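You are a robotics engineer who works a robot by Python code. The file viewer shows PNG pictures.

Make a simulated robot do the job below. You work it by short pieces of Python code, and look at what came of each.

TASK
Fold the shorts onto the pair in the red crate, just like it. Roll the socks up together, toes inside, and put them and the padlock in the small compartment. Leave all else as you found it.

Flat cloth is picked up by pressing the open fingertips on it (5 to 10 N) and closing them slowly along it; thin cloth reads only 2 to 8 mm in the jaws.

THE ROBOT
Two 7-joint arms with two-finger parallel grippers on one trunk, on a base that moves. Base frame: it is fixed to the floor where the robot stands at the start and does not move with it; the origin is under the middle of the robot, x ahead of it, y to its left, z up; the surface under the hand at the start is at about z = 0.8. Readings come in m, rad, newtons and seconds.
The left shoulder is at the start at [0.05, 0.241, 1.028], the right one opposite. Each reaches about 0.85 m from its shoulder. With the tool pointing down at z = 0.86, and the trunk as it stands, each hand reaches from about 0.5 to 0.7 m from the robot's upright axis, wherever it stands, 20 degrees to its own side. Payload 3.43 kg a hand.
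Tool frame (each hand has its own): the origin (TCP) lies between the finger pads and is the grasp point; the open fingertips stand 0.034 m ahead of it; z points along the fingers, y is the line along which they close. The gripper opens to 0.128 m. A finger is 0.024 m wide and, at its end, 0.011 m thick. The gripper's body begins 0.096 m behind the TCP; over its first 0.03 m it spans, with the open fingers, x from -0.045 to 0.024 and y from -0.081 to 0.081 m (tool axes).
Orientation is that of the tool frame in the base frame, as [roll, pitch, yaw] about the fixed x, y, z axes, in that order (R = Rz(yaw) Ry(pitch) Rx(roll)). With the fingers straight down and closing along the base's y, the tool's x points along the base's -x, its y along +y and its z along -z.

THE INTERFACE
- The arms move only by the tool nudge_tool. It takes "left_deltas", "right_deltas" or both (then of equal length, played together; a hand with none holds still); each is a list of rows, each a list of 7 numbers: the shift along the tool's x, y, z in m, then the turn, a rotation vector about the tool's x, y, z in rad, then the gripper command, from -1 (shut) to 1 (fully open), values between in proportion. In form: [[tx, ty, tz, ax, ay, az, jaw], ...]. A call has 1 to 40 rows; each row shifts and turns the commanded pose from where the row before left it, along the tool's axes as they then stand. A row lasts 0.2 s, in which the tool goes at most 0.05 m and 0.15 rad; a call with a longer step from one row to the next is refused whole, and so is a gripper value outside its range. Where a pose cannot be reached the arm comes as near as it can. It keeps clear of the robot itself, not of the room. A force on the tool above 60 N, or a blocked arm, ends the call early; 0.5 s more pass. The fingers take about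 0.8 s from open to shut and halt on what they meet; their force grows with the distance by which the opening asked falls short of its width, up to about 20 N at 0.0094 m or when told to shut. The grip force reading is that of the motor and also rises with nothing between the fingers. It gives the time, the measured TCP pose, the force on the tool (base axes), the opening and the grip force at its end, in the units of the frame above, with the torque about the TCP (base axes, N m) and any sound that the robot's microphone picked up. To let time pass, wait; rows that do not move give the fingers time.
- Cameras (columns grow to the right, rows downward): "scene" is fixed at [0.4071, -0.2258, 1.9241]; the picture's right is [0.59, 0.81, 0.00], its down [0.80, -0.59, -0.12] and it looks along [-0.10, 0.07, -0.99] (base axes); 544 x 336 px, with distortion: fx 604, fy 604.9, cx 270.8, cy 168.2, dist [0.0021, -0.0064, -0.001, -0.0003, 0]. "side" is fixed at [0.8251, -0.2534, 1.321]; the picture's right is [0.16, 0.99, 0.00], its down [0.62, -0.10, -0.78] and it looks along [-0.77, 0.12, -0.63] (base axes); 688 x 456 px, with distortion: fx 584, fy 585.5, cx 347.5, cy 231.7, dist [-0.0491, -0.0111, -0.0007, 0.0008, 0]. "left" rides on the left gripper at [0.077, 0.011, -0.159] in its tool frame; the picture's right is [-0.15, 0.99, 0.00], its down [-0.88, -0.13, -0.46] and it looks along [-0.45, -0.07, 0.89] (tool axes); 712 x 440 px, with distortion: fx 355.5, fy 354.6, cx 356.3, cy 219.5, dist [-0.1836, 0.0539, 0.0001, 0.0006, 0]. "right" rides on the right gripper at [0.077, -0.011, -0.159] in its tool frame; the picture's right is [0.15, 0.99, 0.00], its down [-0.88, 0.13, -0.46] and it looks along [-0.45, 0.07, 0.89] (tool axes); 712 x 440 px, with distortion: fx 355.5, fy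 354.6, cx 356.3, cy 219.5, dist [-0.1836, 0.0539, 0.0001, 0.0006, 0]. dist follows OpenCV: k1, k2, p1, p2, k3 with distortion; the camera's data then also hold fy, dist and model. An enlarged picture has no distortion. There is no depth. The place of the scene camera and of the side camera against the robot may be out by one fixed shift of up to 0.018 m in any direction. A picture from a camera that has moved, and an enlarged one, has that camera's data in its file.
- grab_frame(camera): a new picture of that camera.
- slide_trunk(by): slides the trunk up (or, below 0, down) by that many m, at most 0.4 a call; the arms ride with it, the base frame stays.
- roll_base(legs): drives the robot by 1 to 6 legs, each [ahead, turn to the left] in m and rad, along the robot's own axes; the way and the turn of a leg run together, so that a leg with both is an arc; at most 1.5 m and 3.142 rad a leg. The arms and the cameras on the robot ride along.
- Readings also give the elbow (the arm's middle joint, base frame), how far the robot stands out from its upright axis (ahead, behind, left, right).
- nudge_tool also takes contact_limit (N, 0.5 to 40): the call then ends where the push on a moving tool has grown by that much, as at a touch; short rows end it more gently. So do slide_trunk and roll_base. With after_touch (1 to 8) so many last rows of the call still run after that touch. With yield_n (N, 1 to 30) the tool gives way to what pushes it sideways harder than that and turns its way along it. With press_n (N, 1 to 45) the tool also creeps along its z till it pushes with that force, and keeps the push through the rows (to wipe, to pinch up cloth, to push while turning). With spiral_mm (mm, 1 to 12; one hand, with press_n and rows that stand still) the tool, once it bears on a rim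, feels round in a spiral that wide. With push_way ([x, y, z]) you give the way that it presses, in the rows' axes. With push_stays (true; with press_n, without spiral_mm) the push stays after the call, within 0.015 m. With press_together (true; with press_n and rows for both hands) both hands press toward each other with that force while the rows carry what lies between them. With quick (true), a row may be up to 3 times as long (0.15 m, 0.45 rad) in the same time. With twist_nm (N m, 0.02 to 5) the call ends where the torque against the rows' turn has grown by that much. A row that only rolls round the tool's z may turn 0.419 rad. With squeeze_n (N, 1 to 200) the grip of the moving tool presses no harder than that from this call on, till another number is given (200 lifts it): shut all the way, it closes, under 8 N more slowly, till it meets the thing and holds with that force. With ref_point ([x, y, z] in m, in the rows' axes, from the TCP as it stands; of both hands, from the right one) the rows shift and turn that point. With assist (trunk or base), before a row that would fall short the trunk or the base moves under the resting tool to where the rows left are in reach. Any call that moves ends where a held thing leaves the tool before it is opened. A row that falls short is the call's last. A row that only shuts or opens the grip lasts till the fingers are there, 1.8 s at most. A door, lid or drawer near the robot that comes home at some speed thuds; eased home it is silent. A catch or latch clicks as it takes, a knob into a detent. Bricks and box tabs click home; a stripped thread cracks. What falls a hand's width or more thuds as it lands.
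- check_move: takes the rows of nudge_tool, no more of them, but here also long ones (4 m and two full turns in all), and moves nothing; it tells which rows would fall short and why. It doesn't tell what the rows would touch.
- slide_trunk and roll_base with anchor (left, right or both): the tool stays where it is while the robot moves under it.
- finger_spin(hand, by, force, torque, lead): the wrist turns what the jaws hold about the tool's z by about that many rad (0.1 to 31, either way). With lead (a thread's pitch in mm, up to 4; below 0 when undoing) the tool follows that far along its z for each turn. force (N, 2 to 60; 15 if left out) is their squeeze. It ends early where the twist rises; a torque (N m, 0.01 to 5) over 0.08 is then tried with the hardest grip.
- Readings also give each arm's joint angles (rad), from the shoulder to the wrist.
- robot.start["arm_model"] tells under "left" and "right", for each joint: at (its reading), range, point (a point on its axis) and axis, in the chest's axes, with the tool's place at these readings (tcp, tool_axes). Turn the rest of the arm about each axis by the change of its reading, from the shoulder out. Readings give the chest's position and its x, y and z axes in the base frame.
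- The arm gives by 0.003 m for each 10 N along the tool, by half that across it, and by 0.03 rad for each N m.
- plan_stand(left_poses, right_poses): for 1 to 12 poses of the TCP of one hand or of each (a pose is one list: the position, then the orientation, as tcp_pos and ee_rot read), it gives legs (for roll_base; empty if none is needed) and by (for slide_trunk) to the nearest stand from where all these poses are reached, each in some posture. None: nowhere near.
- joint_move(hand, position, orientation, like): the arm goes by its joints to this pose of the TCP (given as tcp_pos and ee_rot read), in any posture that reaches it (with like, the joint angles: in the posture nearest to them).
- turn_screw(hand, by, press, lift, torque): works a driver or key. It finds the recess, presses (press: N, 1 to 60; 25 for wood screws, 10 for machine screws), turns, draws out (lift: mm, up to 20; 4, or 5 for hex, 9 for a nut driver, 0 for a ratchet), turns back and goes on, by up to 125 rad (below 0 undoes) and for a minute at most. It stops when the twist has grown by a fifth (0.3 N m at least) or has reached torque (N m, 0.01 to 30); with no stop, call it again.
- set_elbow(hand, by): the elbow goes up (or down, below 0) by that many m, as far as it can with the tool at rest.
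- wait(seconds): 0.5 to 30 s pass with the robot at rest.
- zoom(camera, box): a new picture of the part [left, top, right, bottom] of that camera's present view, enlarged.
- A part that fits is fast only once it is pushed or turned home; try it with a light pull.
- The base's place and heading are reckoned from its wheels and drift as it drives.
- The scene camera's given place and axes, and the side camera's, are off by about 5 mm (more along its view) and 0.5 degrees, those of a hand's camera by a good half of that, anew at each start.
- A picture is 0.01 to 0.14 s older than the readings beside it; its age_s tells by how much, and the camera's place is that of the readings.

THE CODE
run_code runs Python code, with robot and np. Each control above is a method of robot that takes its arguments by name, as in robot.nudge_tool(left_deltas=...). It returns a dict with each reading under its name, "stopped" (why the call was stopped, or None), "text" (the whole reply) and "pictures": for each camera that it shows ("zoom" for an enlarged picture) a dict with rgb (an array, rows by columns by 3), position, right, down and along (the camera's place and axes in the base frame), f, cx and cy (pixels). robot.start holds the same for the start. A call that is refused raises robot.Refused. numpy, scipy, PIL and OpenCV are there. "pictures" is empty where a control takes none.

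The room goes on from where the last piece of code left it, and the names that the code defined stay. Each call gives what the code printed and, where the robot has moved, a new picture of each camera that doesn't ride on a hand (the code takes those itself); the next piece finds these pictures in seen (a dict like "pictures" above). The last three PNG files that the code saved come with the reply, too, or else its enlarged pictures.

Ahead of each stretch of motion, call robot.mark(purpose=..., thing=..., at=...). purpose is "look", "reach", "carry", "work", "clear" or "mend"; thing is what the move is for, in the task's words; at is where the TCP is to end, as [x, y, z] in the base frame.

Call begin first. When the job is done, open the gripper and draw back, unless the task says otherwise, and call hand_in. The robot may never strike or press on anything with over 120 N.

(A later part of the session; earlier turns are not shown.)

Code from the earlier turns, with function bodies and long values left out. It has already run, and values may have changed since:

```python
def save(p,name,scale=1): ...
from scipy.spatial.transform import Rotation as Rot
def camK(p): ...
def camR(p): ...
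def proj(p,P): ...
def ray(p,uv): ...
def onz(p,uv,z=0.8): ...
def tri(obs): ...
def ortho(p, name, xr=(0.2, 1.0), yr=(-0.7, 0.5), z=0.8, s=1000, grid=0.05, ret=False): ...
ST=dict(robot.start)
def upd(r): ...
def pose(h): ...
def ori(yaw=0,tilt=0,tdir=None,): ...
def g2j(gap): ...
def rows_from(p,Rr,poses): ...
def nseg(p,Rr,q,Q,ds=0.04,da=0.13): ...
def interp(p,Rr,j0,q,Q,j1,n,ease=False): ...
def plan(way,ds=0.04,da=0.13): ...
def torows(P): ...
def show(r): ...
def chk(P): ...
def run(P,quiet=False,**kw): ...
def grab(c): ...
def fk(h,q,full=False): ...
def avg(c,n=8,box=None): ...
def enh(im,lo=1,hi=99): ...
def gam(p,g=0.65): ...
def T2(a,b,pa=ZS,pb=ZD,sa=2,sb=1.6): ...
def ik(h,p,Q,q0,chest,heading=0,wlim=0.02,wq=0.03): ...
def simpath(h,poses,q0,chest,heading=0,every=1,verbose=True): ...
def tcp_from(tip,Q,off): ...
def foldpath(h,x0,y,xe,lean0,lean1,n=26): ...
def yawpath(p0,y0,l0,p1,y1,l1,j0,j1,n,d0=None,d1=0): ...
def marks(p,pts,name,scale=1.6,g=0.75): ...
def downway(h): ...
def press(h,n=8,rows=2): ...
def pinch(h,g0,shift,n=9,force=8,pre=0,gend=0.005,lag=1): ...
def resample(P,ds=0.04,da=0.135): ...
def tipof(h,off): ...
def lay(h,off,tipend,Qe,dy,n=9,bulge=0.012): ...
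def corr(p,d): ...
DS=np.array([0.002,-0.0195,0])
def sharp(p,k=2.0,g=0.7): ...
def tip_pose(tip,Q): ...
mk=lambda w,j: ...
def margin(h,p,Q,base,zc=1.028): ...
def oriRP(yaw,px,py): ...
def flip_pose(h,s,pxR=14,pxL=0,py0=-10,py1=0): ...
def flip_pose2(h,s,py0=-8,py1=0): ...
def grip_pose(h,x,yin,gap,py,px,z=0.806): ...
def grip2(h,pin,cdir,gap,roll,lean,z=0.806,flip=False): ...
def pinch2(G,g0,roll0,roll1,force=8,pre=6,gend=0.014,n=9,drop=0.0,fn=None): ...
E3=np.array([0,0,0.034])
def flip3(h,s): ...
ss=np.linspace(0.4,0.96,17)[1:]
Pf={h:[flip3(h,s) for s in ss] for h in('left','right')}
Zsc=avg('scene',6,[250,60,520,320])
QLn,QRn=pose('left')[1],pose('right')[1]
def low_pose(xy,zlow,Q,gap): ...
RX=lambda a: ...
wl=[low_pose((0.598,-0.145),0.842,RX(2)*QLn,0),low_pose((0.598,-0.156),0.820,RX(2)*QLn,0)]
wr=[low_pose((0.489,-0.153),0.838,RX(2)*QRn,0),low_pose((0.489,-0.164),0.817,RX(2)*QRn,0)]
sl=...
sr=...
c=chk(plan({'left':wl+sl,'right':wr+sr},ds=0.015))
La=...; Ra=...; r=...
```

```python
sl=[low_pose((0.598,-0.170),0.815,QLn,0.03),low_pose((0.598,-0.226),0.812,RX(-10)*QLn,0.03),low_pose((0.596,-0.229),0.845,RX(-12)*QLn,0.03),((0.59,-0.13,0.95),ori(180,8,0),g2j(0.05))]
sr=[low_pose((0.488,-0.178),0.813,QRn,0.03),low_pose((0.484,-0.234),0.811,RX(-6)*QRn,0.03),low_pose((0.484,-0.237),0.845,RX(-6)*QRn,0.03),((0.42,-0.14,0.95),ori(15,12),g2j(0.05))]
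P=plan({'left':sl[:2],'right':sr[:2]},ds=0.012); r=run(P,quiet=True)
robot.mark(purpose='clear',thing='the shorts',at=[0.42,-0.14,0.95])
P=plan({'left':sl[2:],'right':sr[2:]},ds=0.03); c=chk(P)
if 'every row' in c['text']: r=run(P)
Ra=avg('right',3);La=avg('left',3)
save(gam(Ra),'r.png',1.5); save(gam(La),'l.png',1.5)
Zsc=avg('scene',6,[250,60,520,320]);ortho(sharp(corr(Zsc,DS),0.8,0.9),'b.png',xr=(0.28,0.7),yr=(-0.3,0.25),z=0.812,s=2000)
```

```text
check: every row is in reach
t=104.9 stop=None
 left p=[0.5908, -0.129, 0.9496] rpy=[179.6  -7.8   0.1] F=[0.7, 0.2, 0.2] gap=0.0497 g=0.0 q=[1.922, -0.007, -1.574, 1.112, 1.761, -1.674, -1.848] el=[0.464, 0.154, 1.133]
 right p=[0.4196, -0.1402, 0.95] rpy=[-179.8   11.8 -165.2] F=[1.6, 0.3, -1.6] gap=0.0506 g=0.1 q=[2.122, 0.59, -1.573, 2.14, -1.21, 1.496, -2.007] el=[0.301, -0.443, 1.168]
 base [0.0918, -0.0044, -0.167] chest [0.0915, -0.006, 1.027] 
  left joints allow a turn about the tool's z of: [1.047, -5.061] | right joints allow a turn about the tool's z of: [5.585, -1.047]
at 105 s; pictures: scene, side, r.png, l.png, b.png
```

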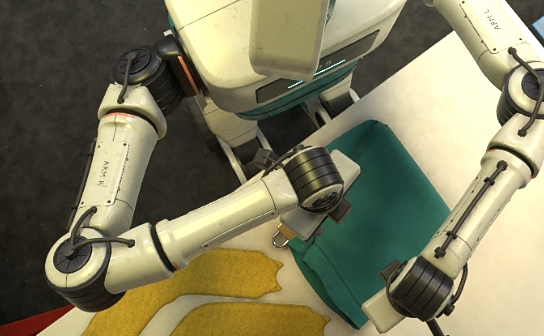

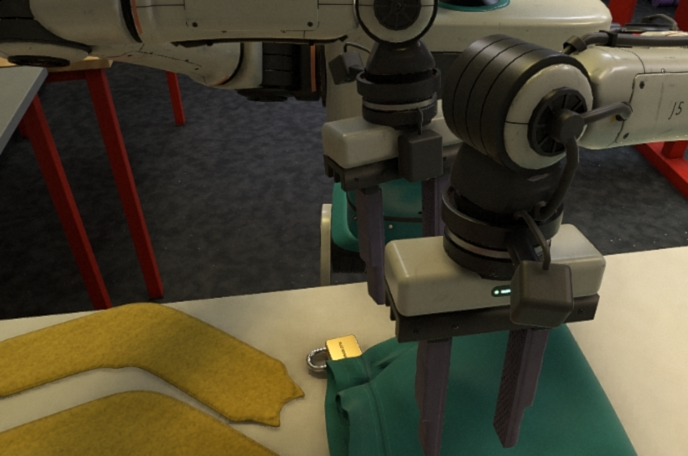

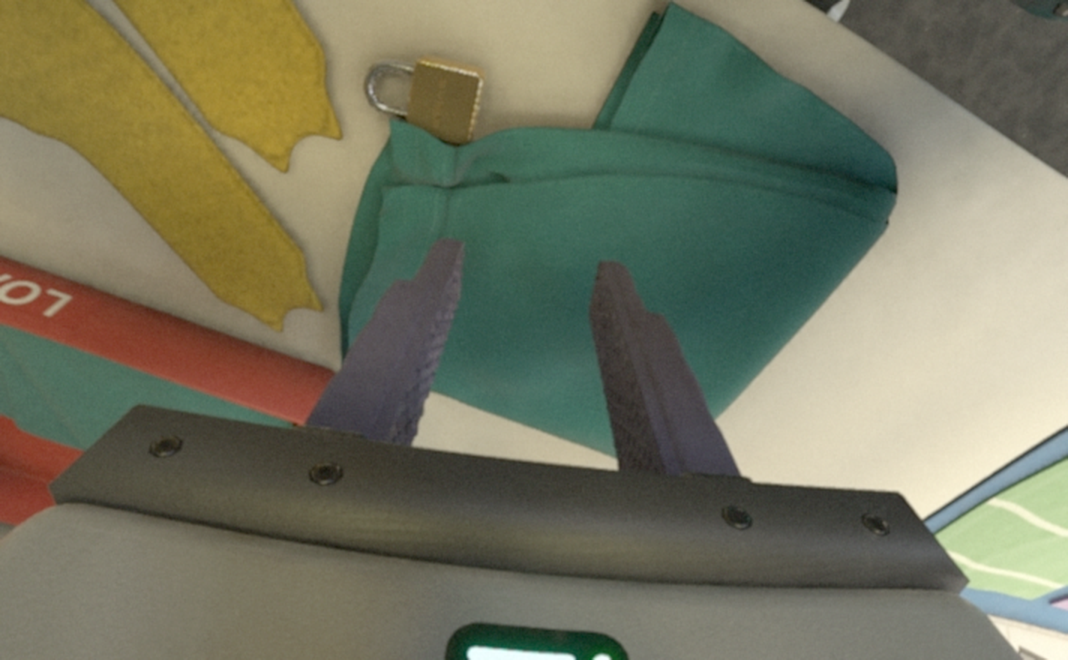

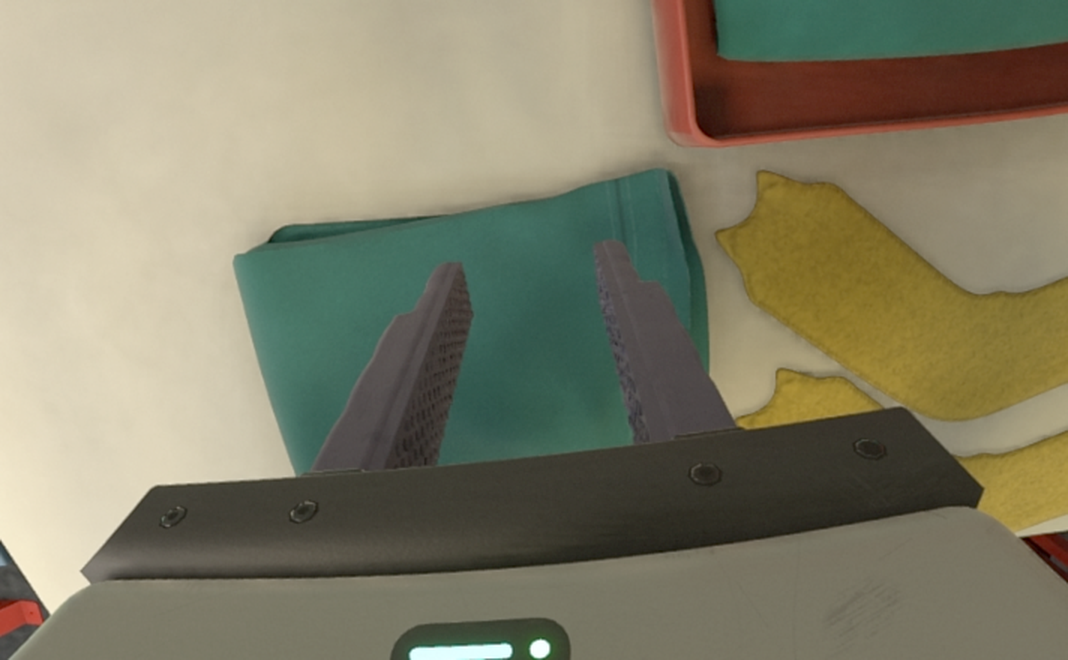

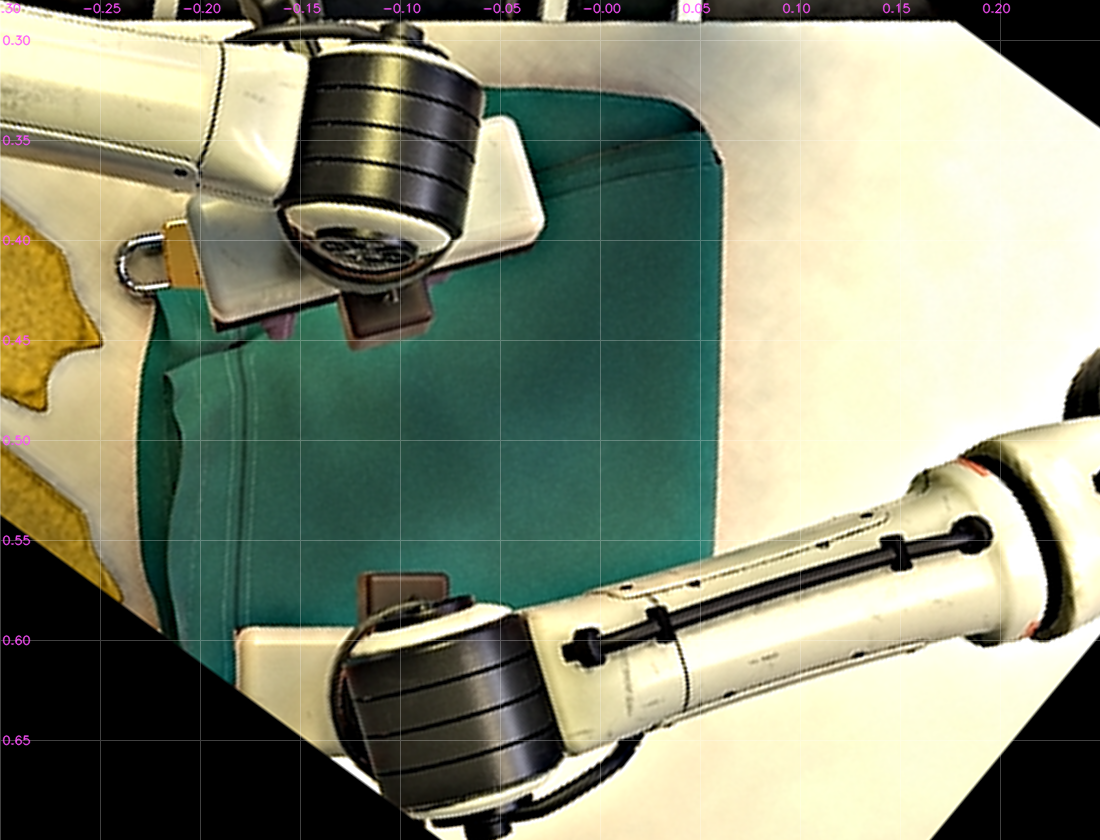

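```python
print('fold far corner',onz(La,[(234/1.5,258/1.5),(296/1.5,472/1.5)],0.813),'fold near',onz(Ra,[(890/1.5,220/1.5),(718/1.5,416/1.5)],0.812))
G0=0.048
GR=dict(h='right',pin=(0.388,0.014),cdir=90,lean=-4,flip=True,z=0.8115); GL=dict(h='left',pin=(0.587,0.010),cdir=90,lean=4,flip=True,z=0.8115)
pRg,QRg=grip2(gap=G0,roll=10,**GR); pLg,QLg=grip2(gap=G0,roll=10,**GL)
pR,QR=pose('right')
mid=(np.array([0.41,-0.05,0.95]),ori(-85,0),g2j(G0))
Pa=plan({'right':[mid,(pRg+[0.005,0,0.05],QRg,g2j(G0)),(pRg+[0,0,0.02],QRg,None)],'left':[(np.array([0.62,-0.03,0.95]),ori(180,6,0),g2j(G0)),(pLg+[0,0,0.05],QLg,g2j(G0)),(pLg+[0,0,0.02],QLg,None)]},ds=0.04,da=0.14)
Pb={'right':Pa['right']+[(pRg,QRg,0),(*grip2(gap=0.018,roll=18,**GR),-1)],'left':Pa['left']+[(pLg,QLg,0),(*grip2(gap=0.018,roll=18,**GL),-1)]}
print(len(Pb['left'])); c=chk(Pb)
```

```text
fold far corner [[0.6135 0.0576 0.813 ]
 [0.4578 0.064  0.813 ]] fold near [[0.3603 0.0642 0.812 ]
 [0.5487 0.066  0.812 ]]
28
check: every row is in reach
at 105 s; pictures: scene, side
```

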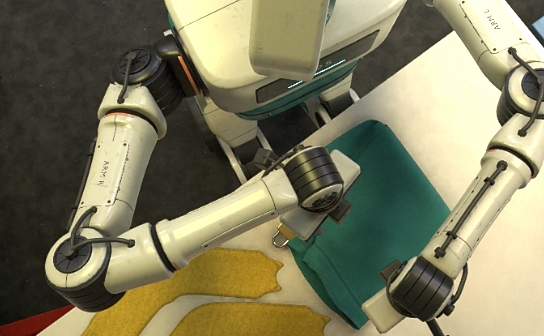

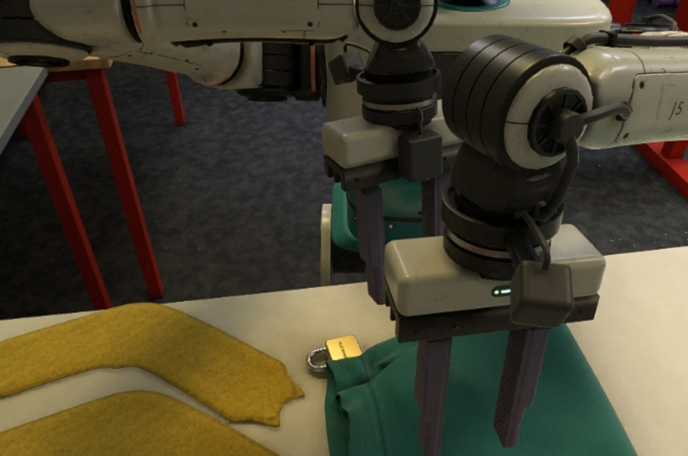

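```python
GR['pin']=(0.386,0.021); GL['pin']=(0.590,0.017)
pRg,QRg=grip2(gap=G0,roll=10,**GR); pLg,QLg=grip2(gap=G0,roll=10,**GL)
Pa=plan({'right':[mid,(pRg+[0.005,0,0.05],QRg,g2j(G0)),(pRg+[0,0,0.022],QRg,None)],'left':[(np.array([0.62,-0.03,0.95]),ori(180,6,0),g2j(G0)),(pLg+[0,0,0.05],QLg,g2j(G0)),(pLg+[0,0,0.022],QLg,None)]},ds=0.04,da=0.14)
robot.mark(purpose='reach',thing='the folded shorts (cross fold)',at=pRg.round(3).tolist())
r=run(Pa)
Ra=avg('right',3);La=avg('left',3)
def fing(h,gap,z):
    p,Q=pose(h); out=[]
    for s in(-1,1):
        t=p+Q.apply([0,s*gap/2,0.034]); out.append([t[0],t[1],z])
    return out
marks(Ra,fing('right',G0,0.81),'r.png',1.5); marks(La,fing('left',G0,0.81),'l.png',1.5)
Zsc=avg('scene',6,[250,60,520,320]);ortho(sharp(corr(Zsc,DS),0.8,0.9),'b.png',xr=(0.28,0.7),yr=(-0.3,0.25),z=0.812,s=2000)
```

```text
t=111.3 stop=None
 left p=[0.5872, 0.0458, 0.864] rpy=[170.1  -4.    0.6] F=[-0.2, -0.5, -0.2] gap=0.0497 g=0.0 q=[1.742, 0.691, -1.573, 1.759, 1.709, -1.464, -1.895] el=[0.455, 0.362, 1.069]
 right p=[0.3883, 0.0507, 0.8635] rpy=[170.1   3.9  -0.4] F=[1.3, 1.4, 0.1] gap=0.0475 g=0.0 q=[2.033, -0.246, -1.716, 1.553, -1.042, 1.513, 1.538] el=[0.379, -0.203, 1.155]
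 base [0.0918, -0.0044, -0.167] chest [0.0913, -0.006, 1.0261] 
  left joints allow a turn about the tool's z of: [1.047, -4.887] | right joints allow a turn about the tool's z of: [0.524, -4.538]
at 111 s; pictures: scene, side, r.png, l.png, b.png
```

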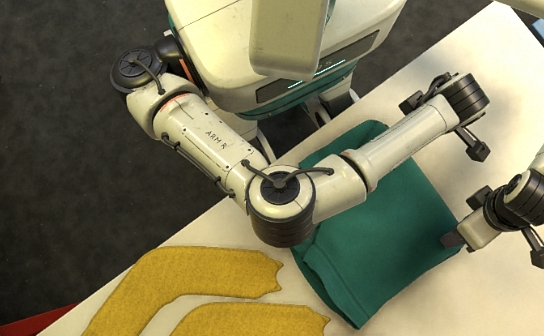

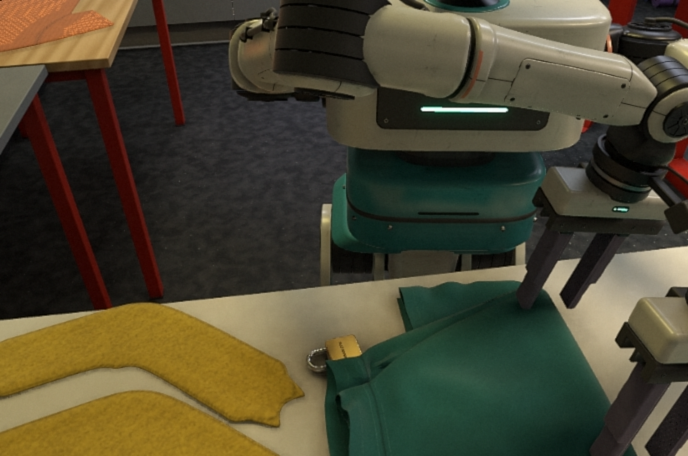

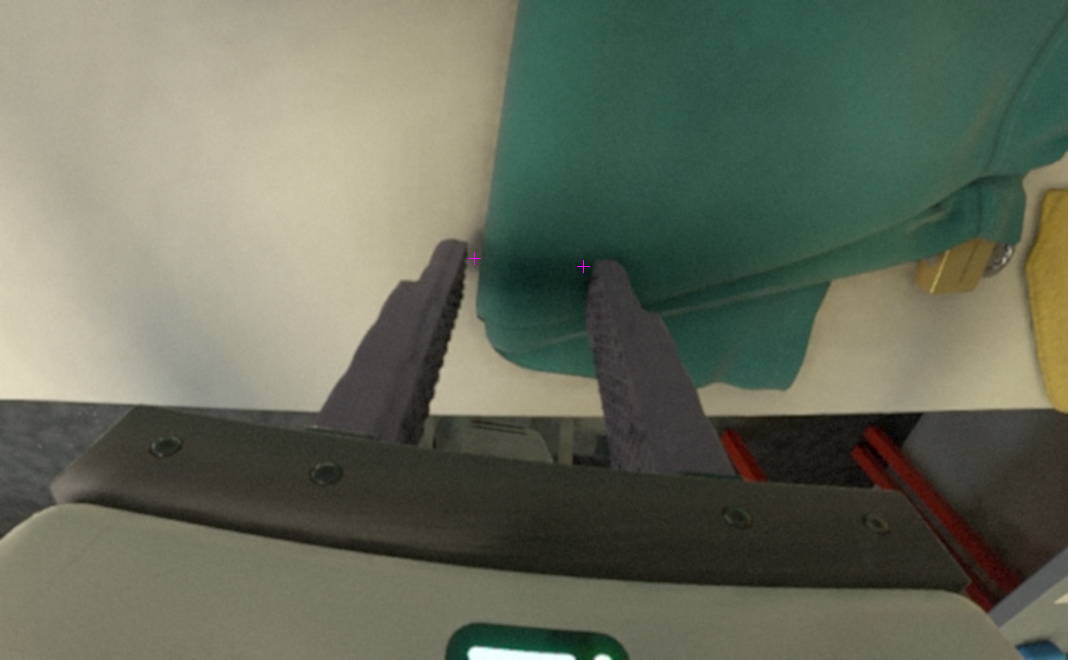

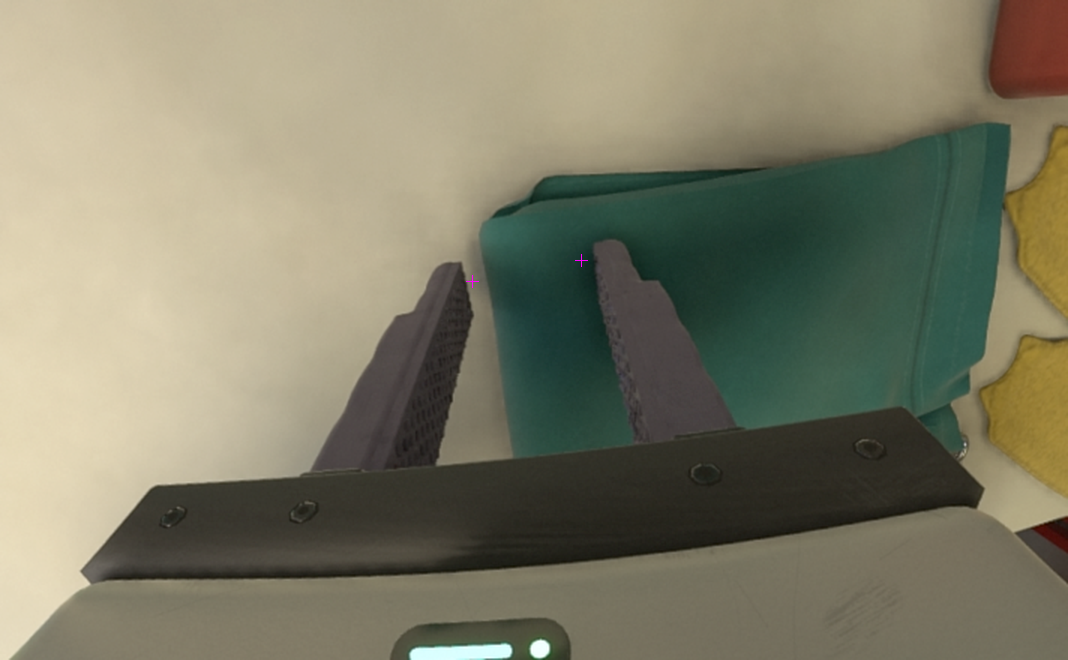

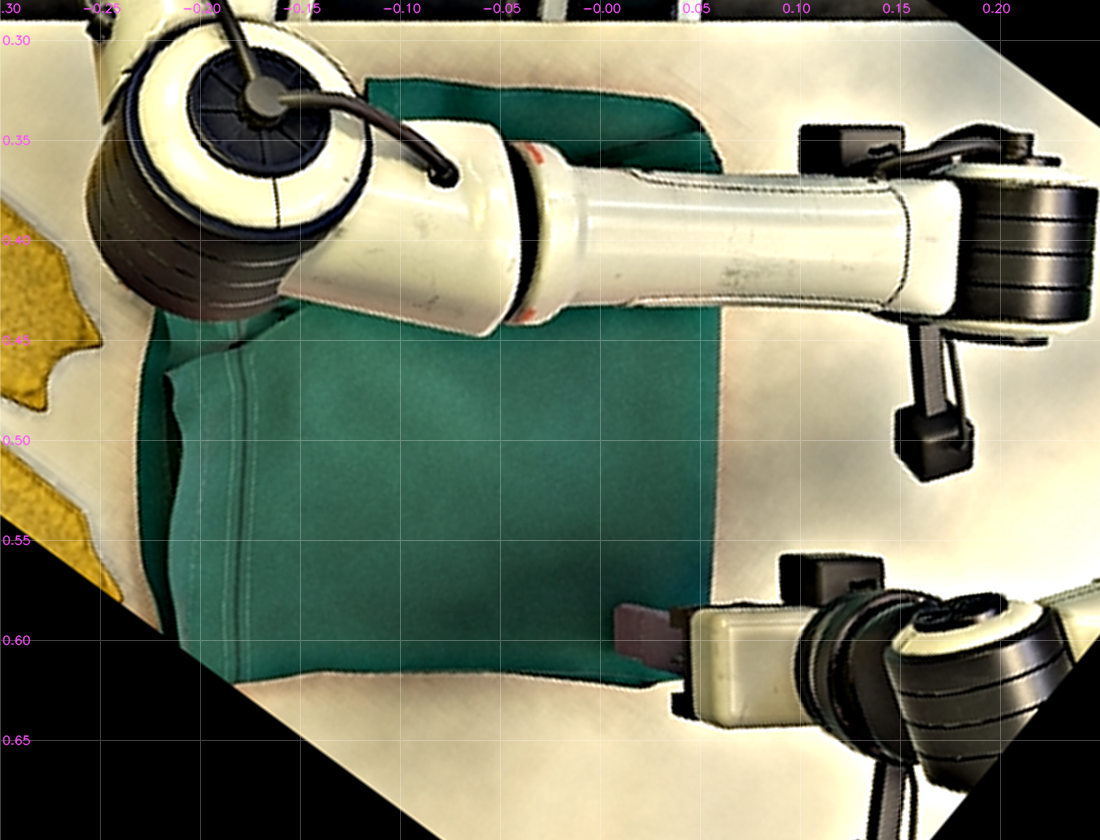

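```python
GR['pin']=(0.381,0.022)
pRg,QRg=grip2(gap=G0,roll=10,**GR)
r=run(plan({'right':[(pRg+[0,0,0.005],QRg,None)],'left':[(pLg+[0,0,0.005],QLg,None)]},ds=0.01),quiet=True)
r=pinch2(GL,G0,10,16,pre=6,gend=0.018,n=7)
r=pinch2(GR,G0,10,16,pre=6,gend=0.018,n=7)
save(gam(avg('right',3,[220,70,500,310])),'r.png',1.5)
save(gam(avg('left',3,[220,70,500,310])),'l.png',1.5)
save(gam(avg('side',3,[460,240,688,456])),'a.png',1.5)
```

```text
t=116.0 stop=None
 left p=[0.5881, 0.0349, 0.8413] rpy=[163.4  -4.1   1.4] F=[-0.9, 0.2, 9.0] gap=0.0110 g=19.6 q=[1.653, 0.744, -1.548, 1.798, 1.676, -1.335, -1.908] el=[0.45, 0.377, 1.046]
 right p=[0.3823, 0.0517, 0.8469] rpy=[170.2   3.9  -0.9] F=[-0.4, 0.9, -0.3] gap=0.0475 g=0.1 q=[2.012, -0.255, -1.74, 1.58, -1.059, 1.475, 1.569] el=[0.381, -0.2, 1.149]
 base [0.0918, -0.0044, -0.167] chest [0.0908, -0.0059, 1.0261] 
  left joints allow a turn about the tool's z of: [1.047, -4.887]
t=120.0 stop=None
 left p=[0.5877, 0.0348, 0.8414] rpy=[163.4  -4.2   1.4] F=[-0.5, 0.3, 10.2] gap=0.0110 g=19.8 q=[1.653, 0.744, -1.55, 1.799, 1.674, -1.335, -1.906] el=[0.45, 0.376, 1.047]
 right p=[0.3824, 0.0422, 0.8395] rpy=[164.    3.4  -1.1] F=[1.6, 2.5, 9.1] gap=0.0140 g=18.0 q=[1.929, -0.3, -1.712, 1.531, -1.138, 1.625, 1.606] el=[0.388, -0.188, 1.125]
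 base [0.0918, -0.0044, -0.167] chest [0.0906, -0.0057, 1.0262] 
  right joints allow a turn about the tool's z of: [0.0, -4.712]
at 120 s; pictures: scene, side, r.png, l.png, a.png
```

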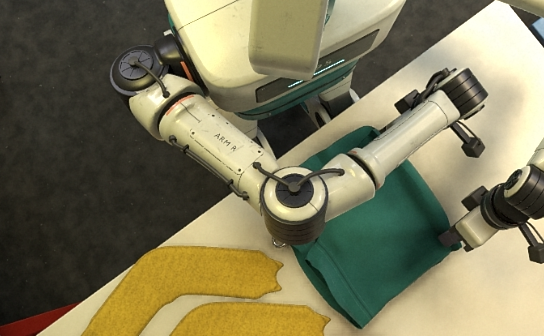

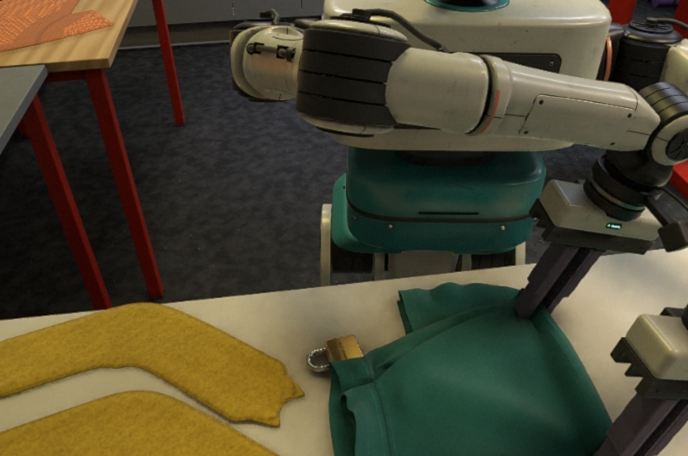

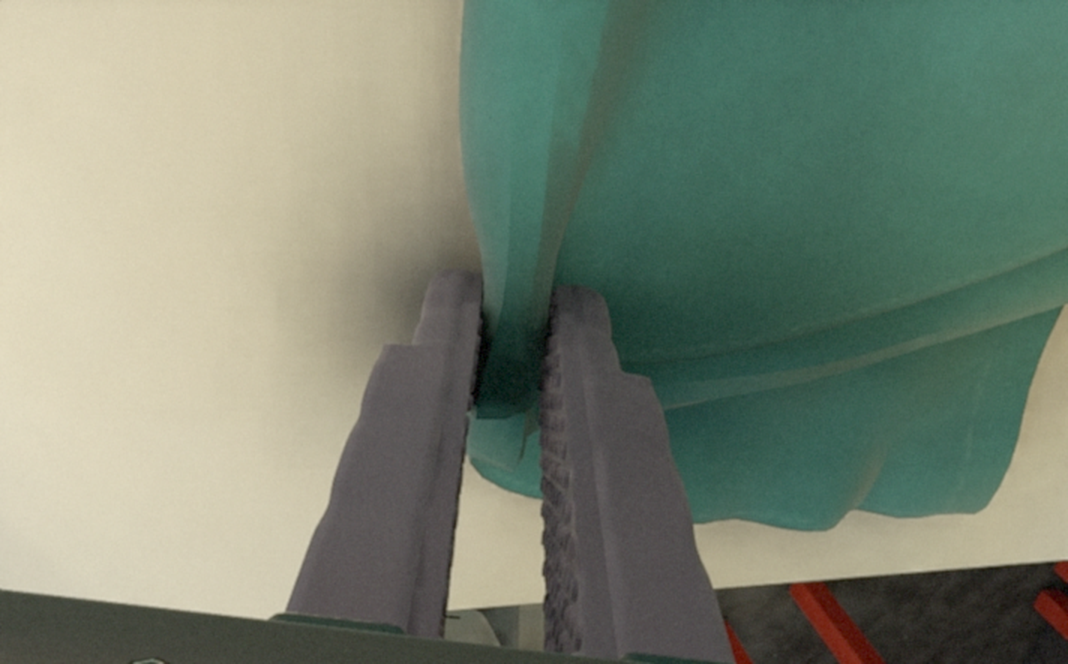

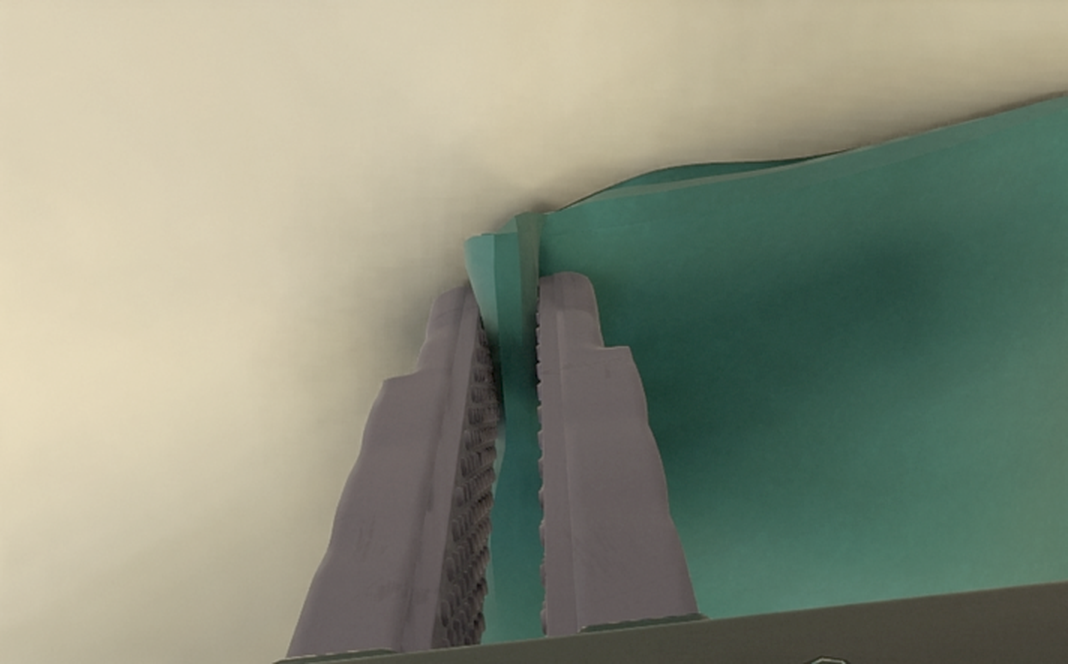

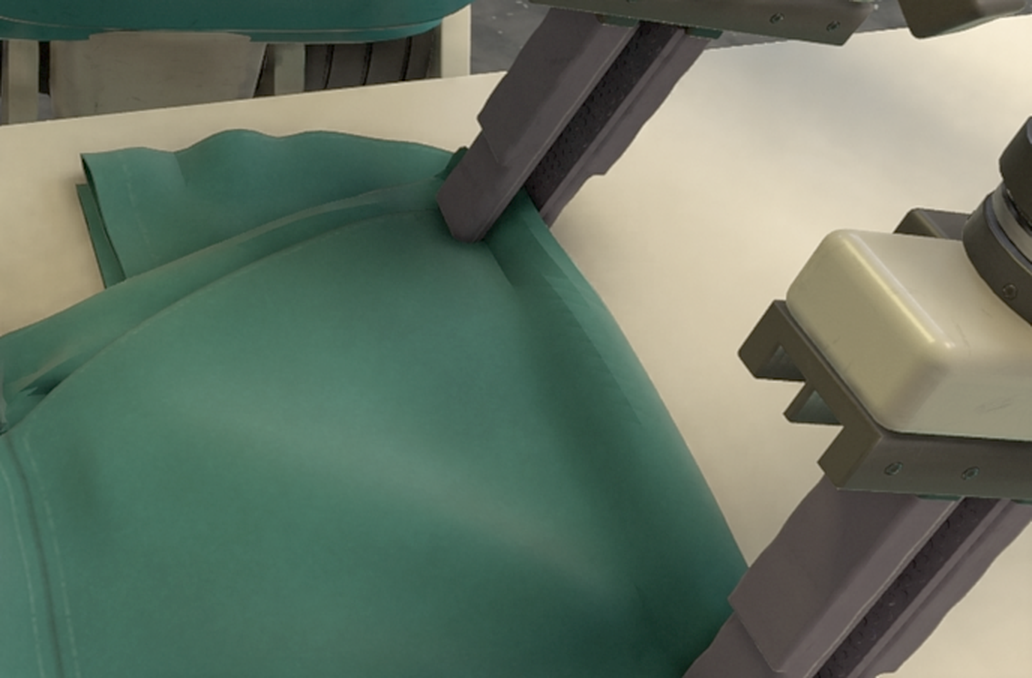

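```python
T0={h:tipof(h,E3) for h in('left','right')}; Q0f={h:pose(h)[1] for h in('left','right')}
print(T0)
HALF=np.linalg.norm(T0['left'][:2]-T0['right'][:2])/2; C0=(T0['left']+T0['right'])/2
def carry(h,c,theta,lean):
    """theta: heading (deg) of the line right->left; lean: tips toward the cloth side (theta-90)"""
    u=np.array([np.cos(np.radians(theta)),np.sin(np.radians(theta)),0])
    t=np.array(c,float)+u*HALF*(1 if h=='left' else -1)
    Q=Rot.from_euler('z',theta,degrees=True)*oriRP(180,4 if h=='left' else -4,-lean)
    return t-Q.apply(E3),Q,-1
W=[((0.486,0.018,0.86),-2,16),((0.488,-0.02,0.95),-2,14),((0.495,-0.05,1.04),4,14),((0.51,-0.068,1.10),28,22),((0.525,-0.078,1.125),56,34),((0.536,-0.081,1.13),80.4,45)]
Pc=plan({h:[carry(h,*w) for w in W] for h in('left','right')},ds=0.03,da=0.11); print(len(Pc['left'])); c=chk(Pc)
```

```text
{'left': array([0.5903, 0.0252, 0.8089]), 'right': array([0.3803, 0.0329, 0.8069])}
25
check: every row is in reach
at 120 s; pictures: scene, side
```

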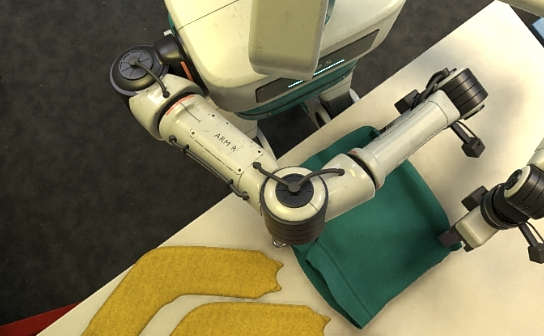

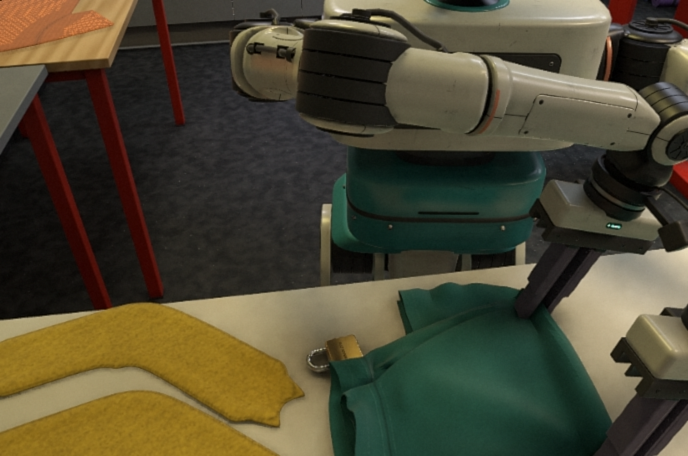

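```python
robot.mark(purpose='carry',thing='the folded shorts (onto the pair in the red crate)',at=[0.69,-0.48,0.86])
r=run({h:Pc[h][:8] for h in Pc})
save(gam(avg('right',3)),'r.png',1.5)
save(gam(avg('left',3)),'l.png',1.5)
```

```text
t=122.1 stop=None
 left p=[0.5949, -0.0258, 1.0209] rpy=[166.5  -3.6   1.8] F=[-2.2, -0.4, -2.9] gap=0.0085 g=20.0 q=[1.965, 0.414, -1.435, 1.379, 1.904, -1.676, -1.899] el=[0.463, 0.284, 1.142]
 right p=[0.3914, -0.0306, 1.024] rpy=[165.8   4.8  -0.2] F=[0.2, 1.7, -2.3] gap=0.0110 g=18.6 q=[2.335, -0.026, -1.623, 1.501, -0.782, 1.824, 1.332] el=[0.327, -0.261, 1.24]
 base [0.0918, -0.0044, -0.167] chest [0.0918, -0.0057, 1.0271] 
  left joints allow a turn about the tool's z of: [1.047, -5.411] | right joints allow a turn about the tool's z of: [1.745, -4.363]
at 124 s; pictures: scene, side, r.png, l.png
```

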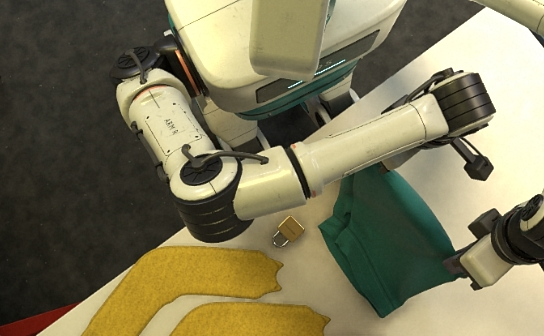

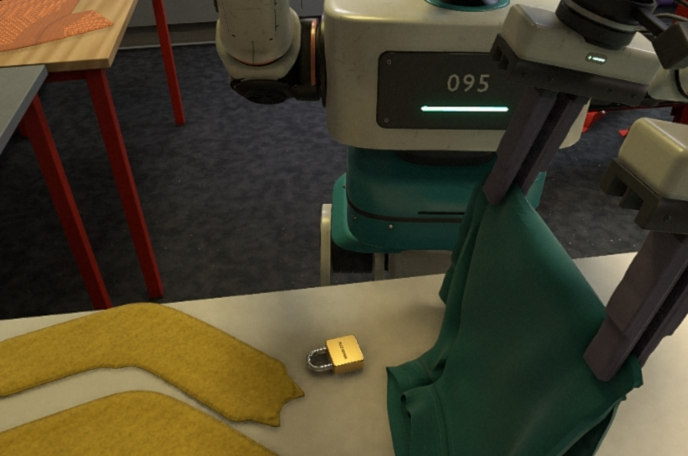

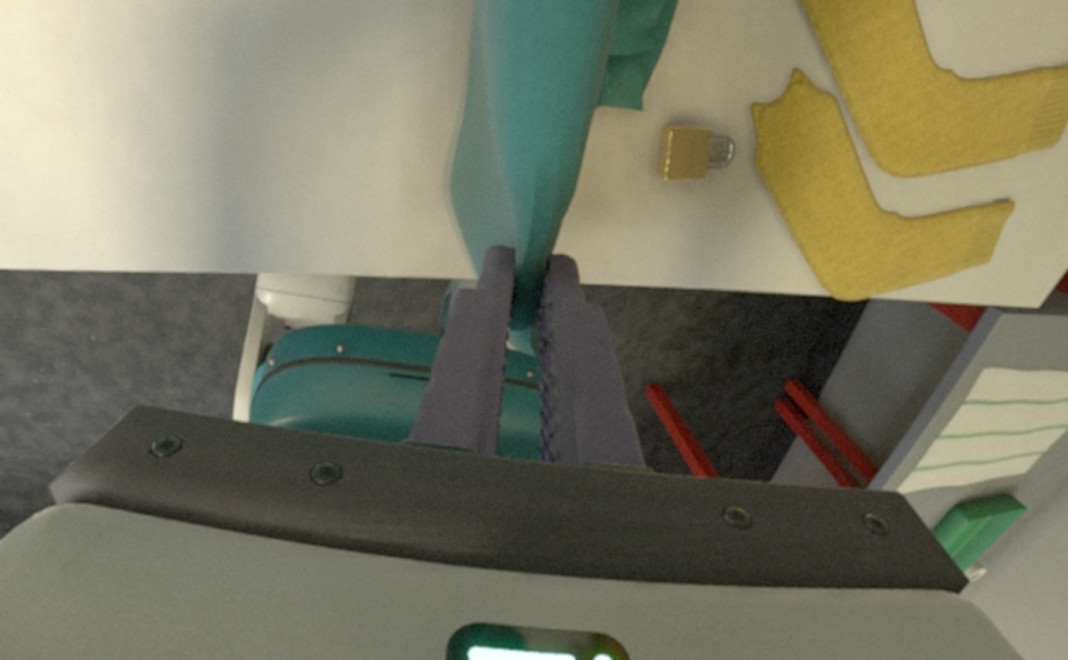

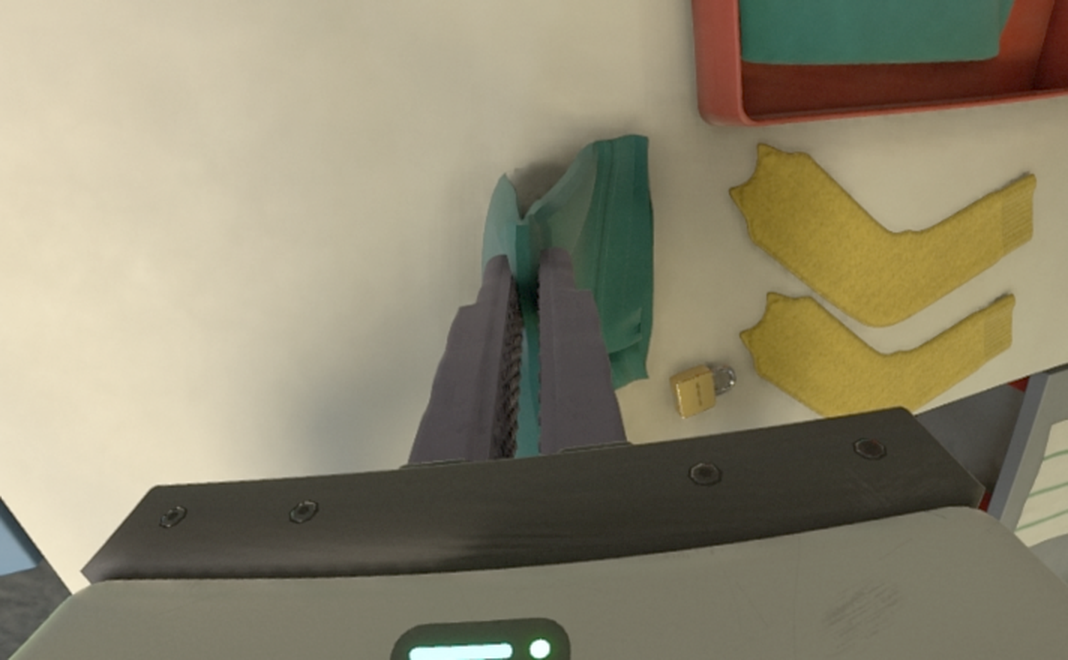

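```python
r=run(resample({h:Pc[h][8:] for h in Pc},ds=0.03,da=0.11))
save(gam(avg('right',3)),'r.png',1.5)
save(gam(avg('left',3)),'l.png',1.5)
def drive_sim(x,y,th,legs):
    for s,a in legs:
        ch=s if abs(a)<1e-6 else 2*s/a*np.sin(a/2)
        x+=ch*np.cos(th+a/2); y+=ch*np.sin(th+a/2); th+=a; print(round(x,3),round(y,3),round(np.degrees(th),1))
legs=[[-0.16,np.radians(-75.4)],[0.325,0.0],[0.118,np.radians(85)]]
drive_sim(*ST['robot x, y, heading'],legs)
```

```text
t=127.8 stop=None
 left p=[0.5296, 0.0243, 1.1539] rpy=[134.9  -2.7  83. ] F=[0.5, -2.3, -1.5] gap=0.0076 g=18.7 q=[2.464, 0.511, -1.506, 1.874, 1.684, -1.717, -0.204] el=[0.375, 0.328, 1.245]
 right p=[0.4946, -0.1779, 1.1545] rpy=[134.5   2.6  77.4] F=[1.0, 0.3, -0.3] gap=0.0083 g=13.2 q=[2.58, 0.515, -1.634, 1.881, -1.393, 1.623, -0.206] el=[0.227, -0.41, 1.262]
 base [0.0918, -0.0044, -0.167] chest [0.0916, -0.0056, 1.0259] 
  left joints allow a turn about the tool's z of: [2.793, -3.142] | right joints allow a turn about the tool's z of: [3.316, -2.793]
-0.009 0.105 -85.0
0.019 -0.219 -85.0
0.099 -0.291 0.0
at 130 s; pictures: scene, side, r.png, l.png
```

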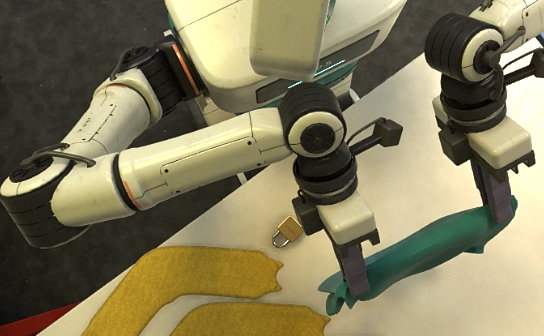

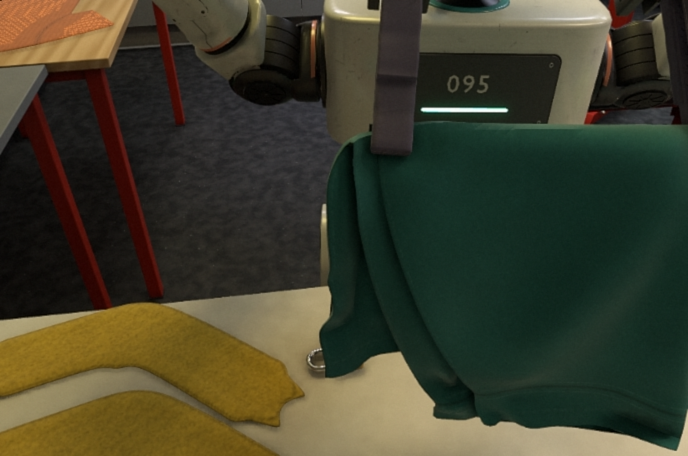

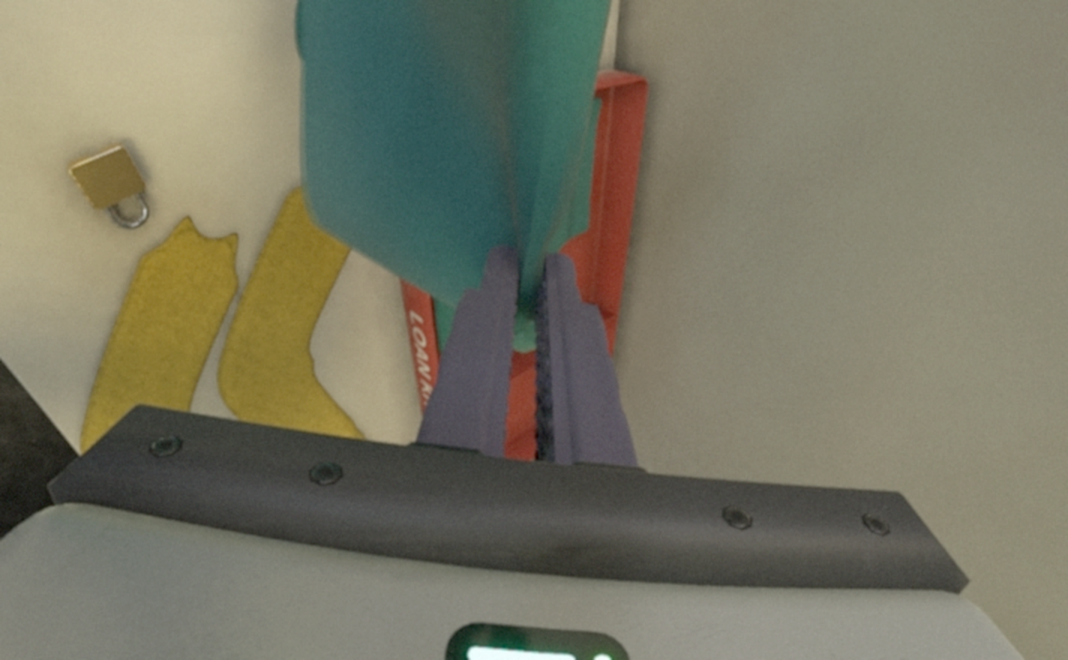

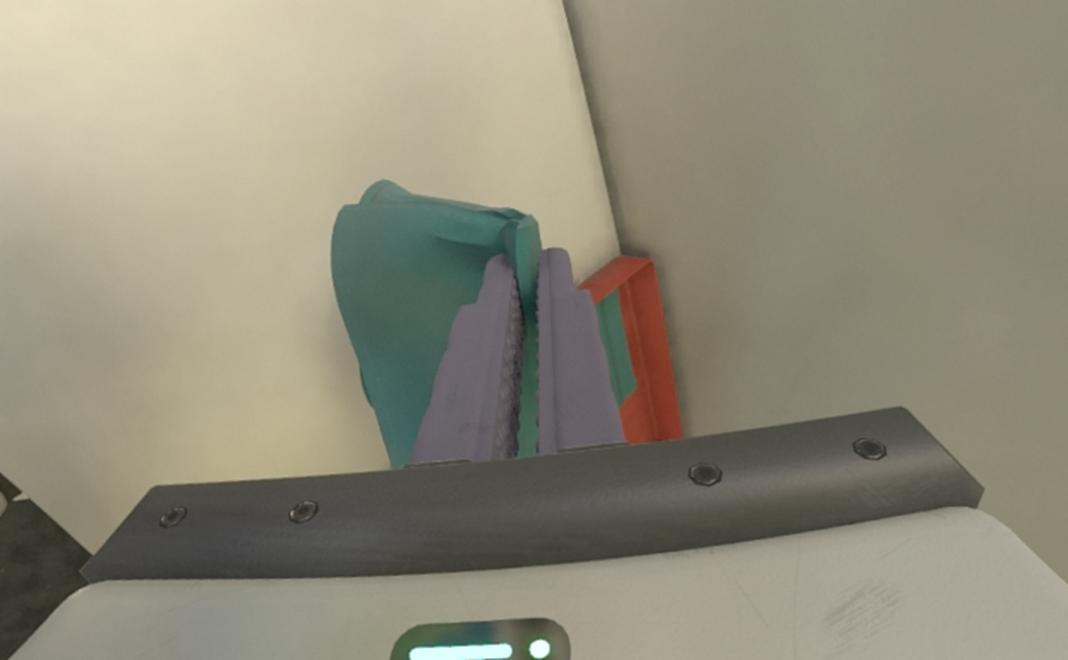

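```python
legs=[[-0.16,float(np.radians(-75.4))],[0.335,0.0],[0.12,float(np.radians(85))]]
r=upd(robot.roll_base(legs=legs)); show(r)
Ra=avg('right',3);La=avg('left',3)
save(gam(Ra),'r.png',1.5); save(gam(La),'l.png',1.5)
```

```text
t=139.4 stop=None
 left p=[0.5266, -0.2029, 1.1542] rpy=[135.   -2.7  92.9] F=[-0.4, -1.6, -0.9] gap=0.0072 g=18.6 q=[2.464, 0.508, -1.506, 1.868, 1.682, -1.723, -0.201] el=[0.324, 0.07, 1.245]
 right p=[0.5243, -0.4085, 1.1547] rpy=[134.6   2.6  87.4] F=[1.4, 0.7, -0.5] gap=0.0079 g=13.1 q=[2.578, 0.52, -1.63, 1.883, -1.393, 1.621, -0.215] el=[0.299, -0.683, 1.261]
 base [0.0984, -0.302, -0.002] chest [0.0987, -0.3048, 1.0259]
at 140 s; pictures: scene, side, r.png, l.png
```

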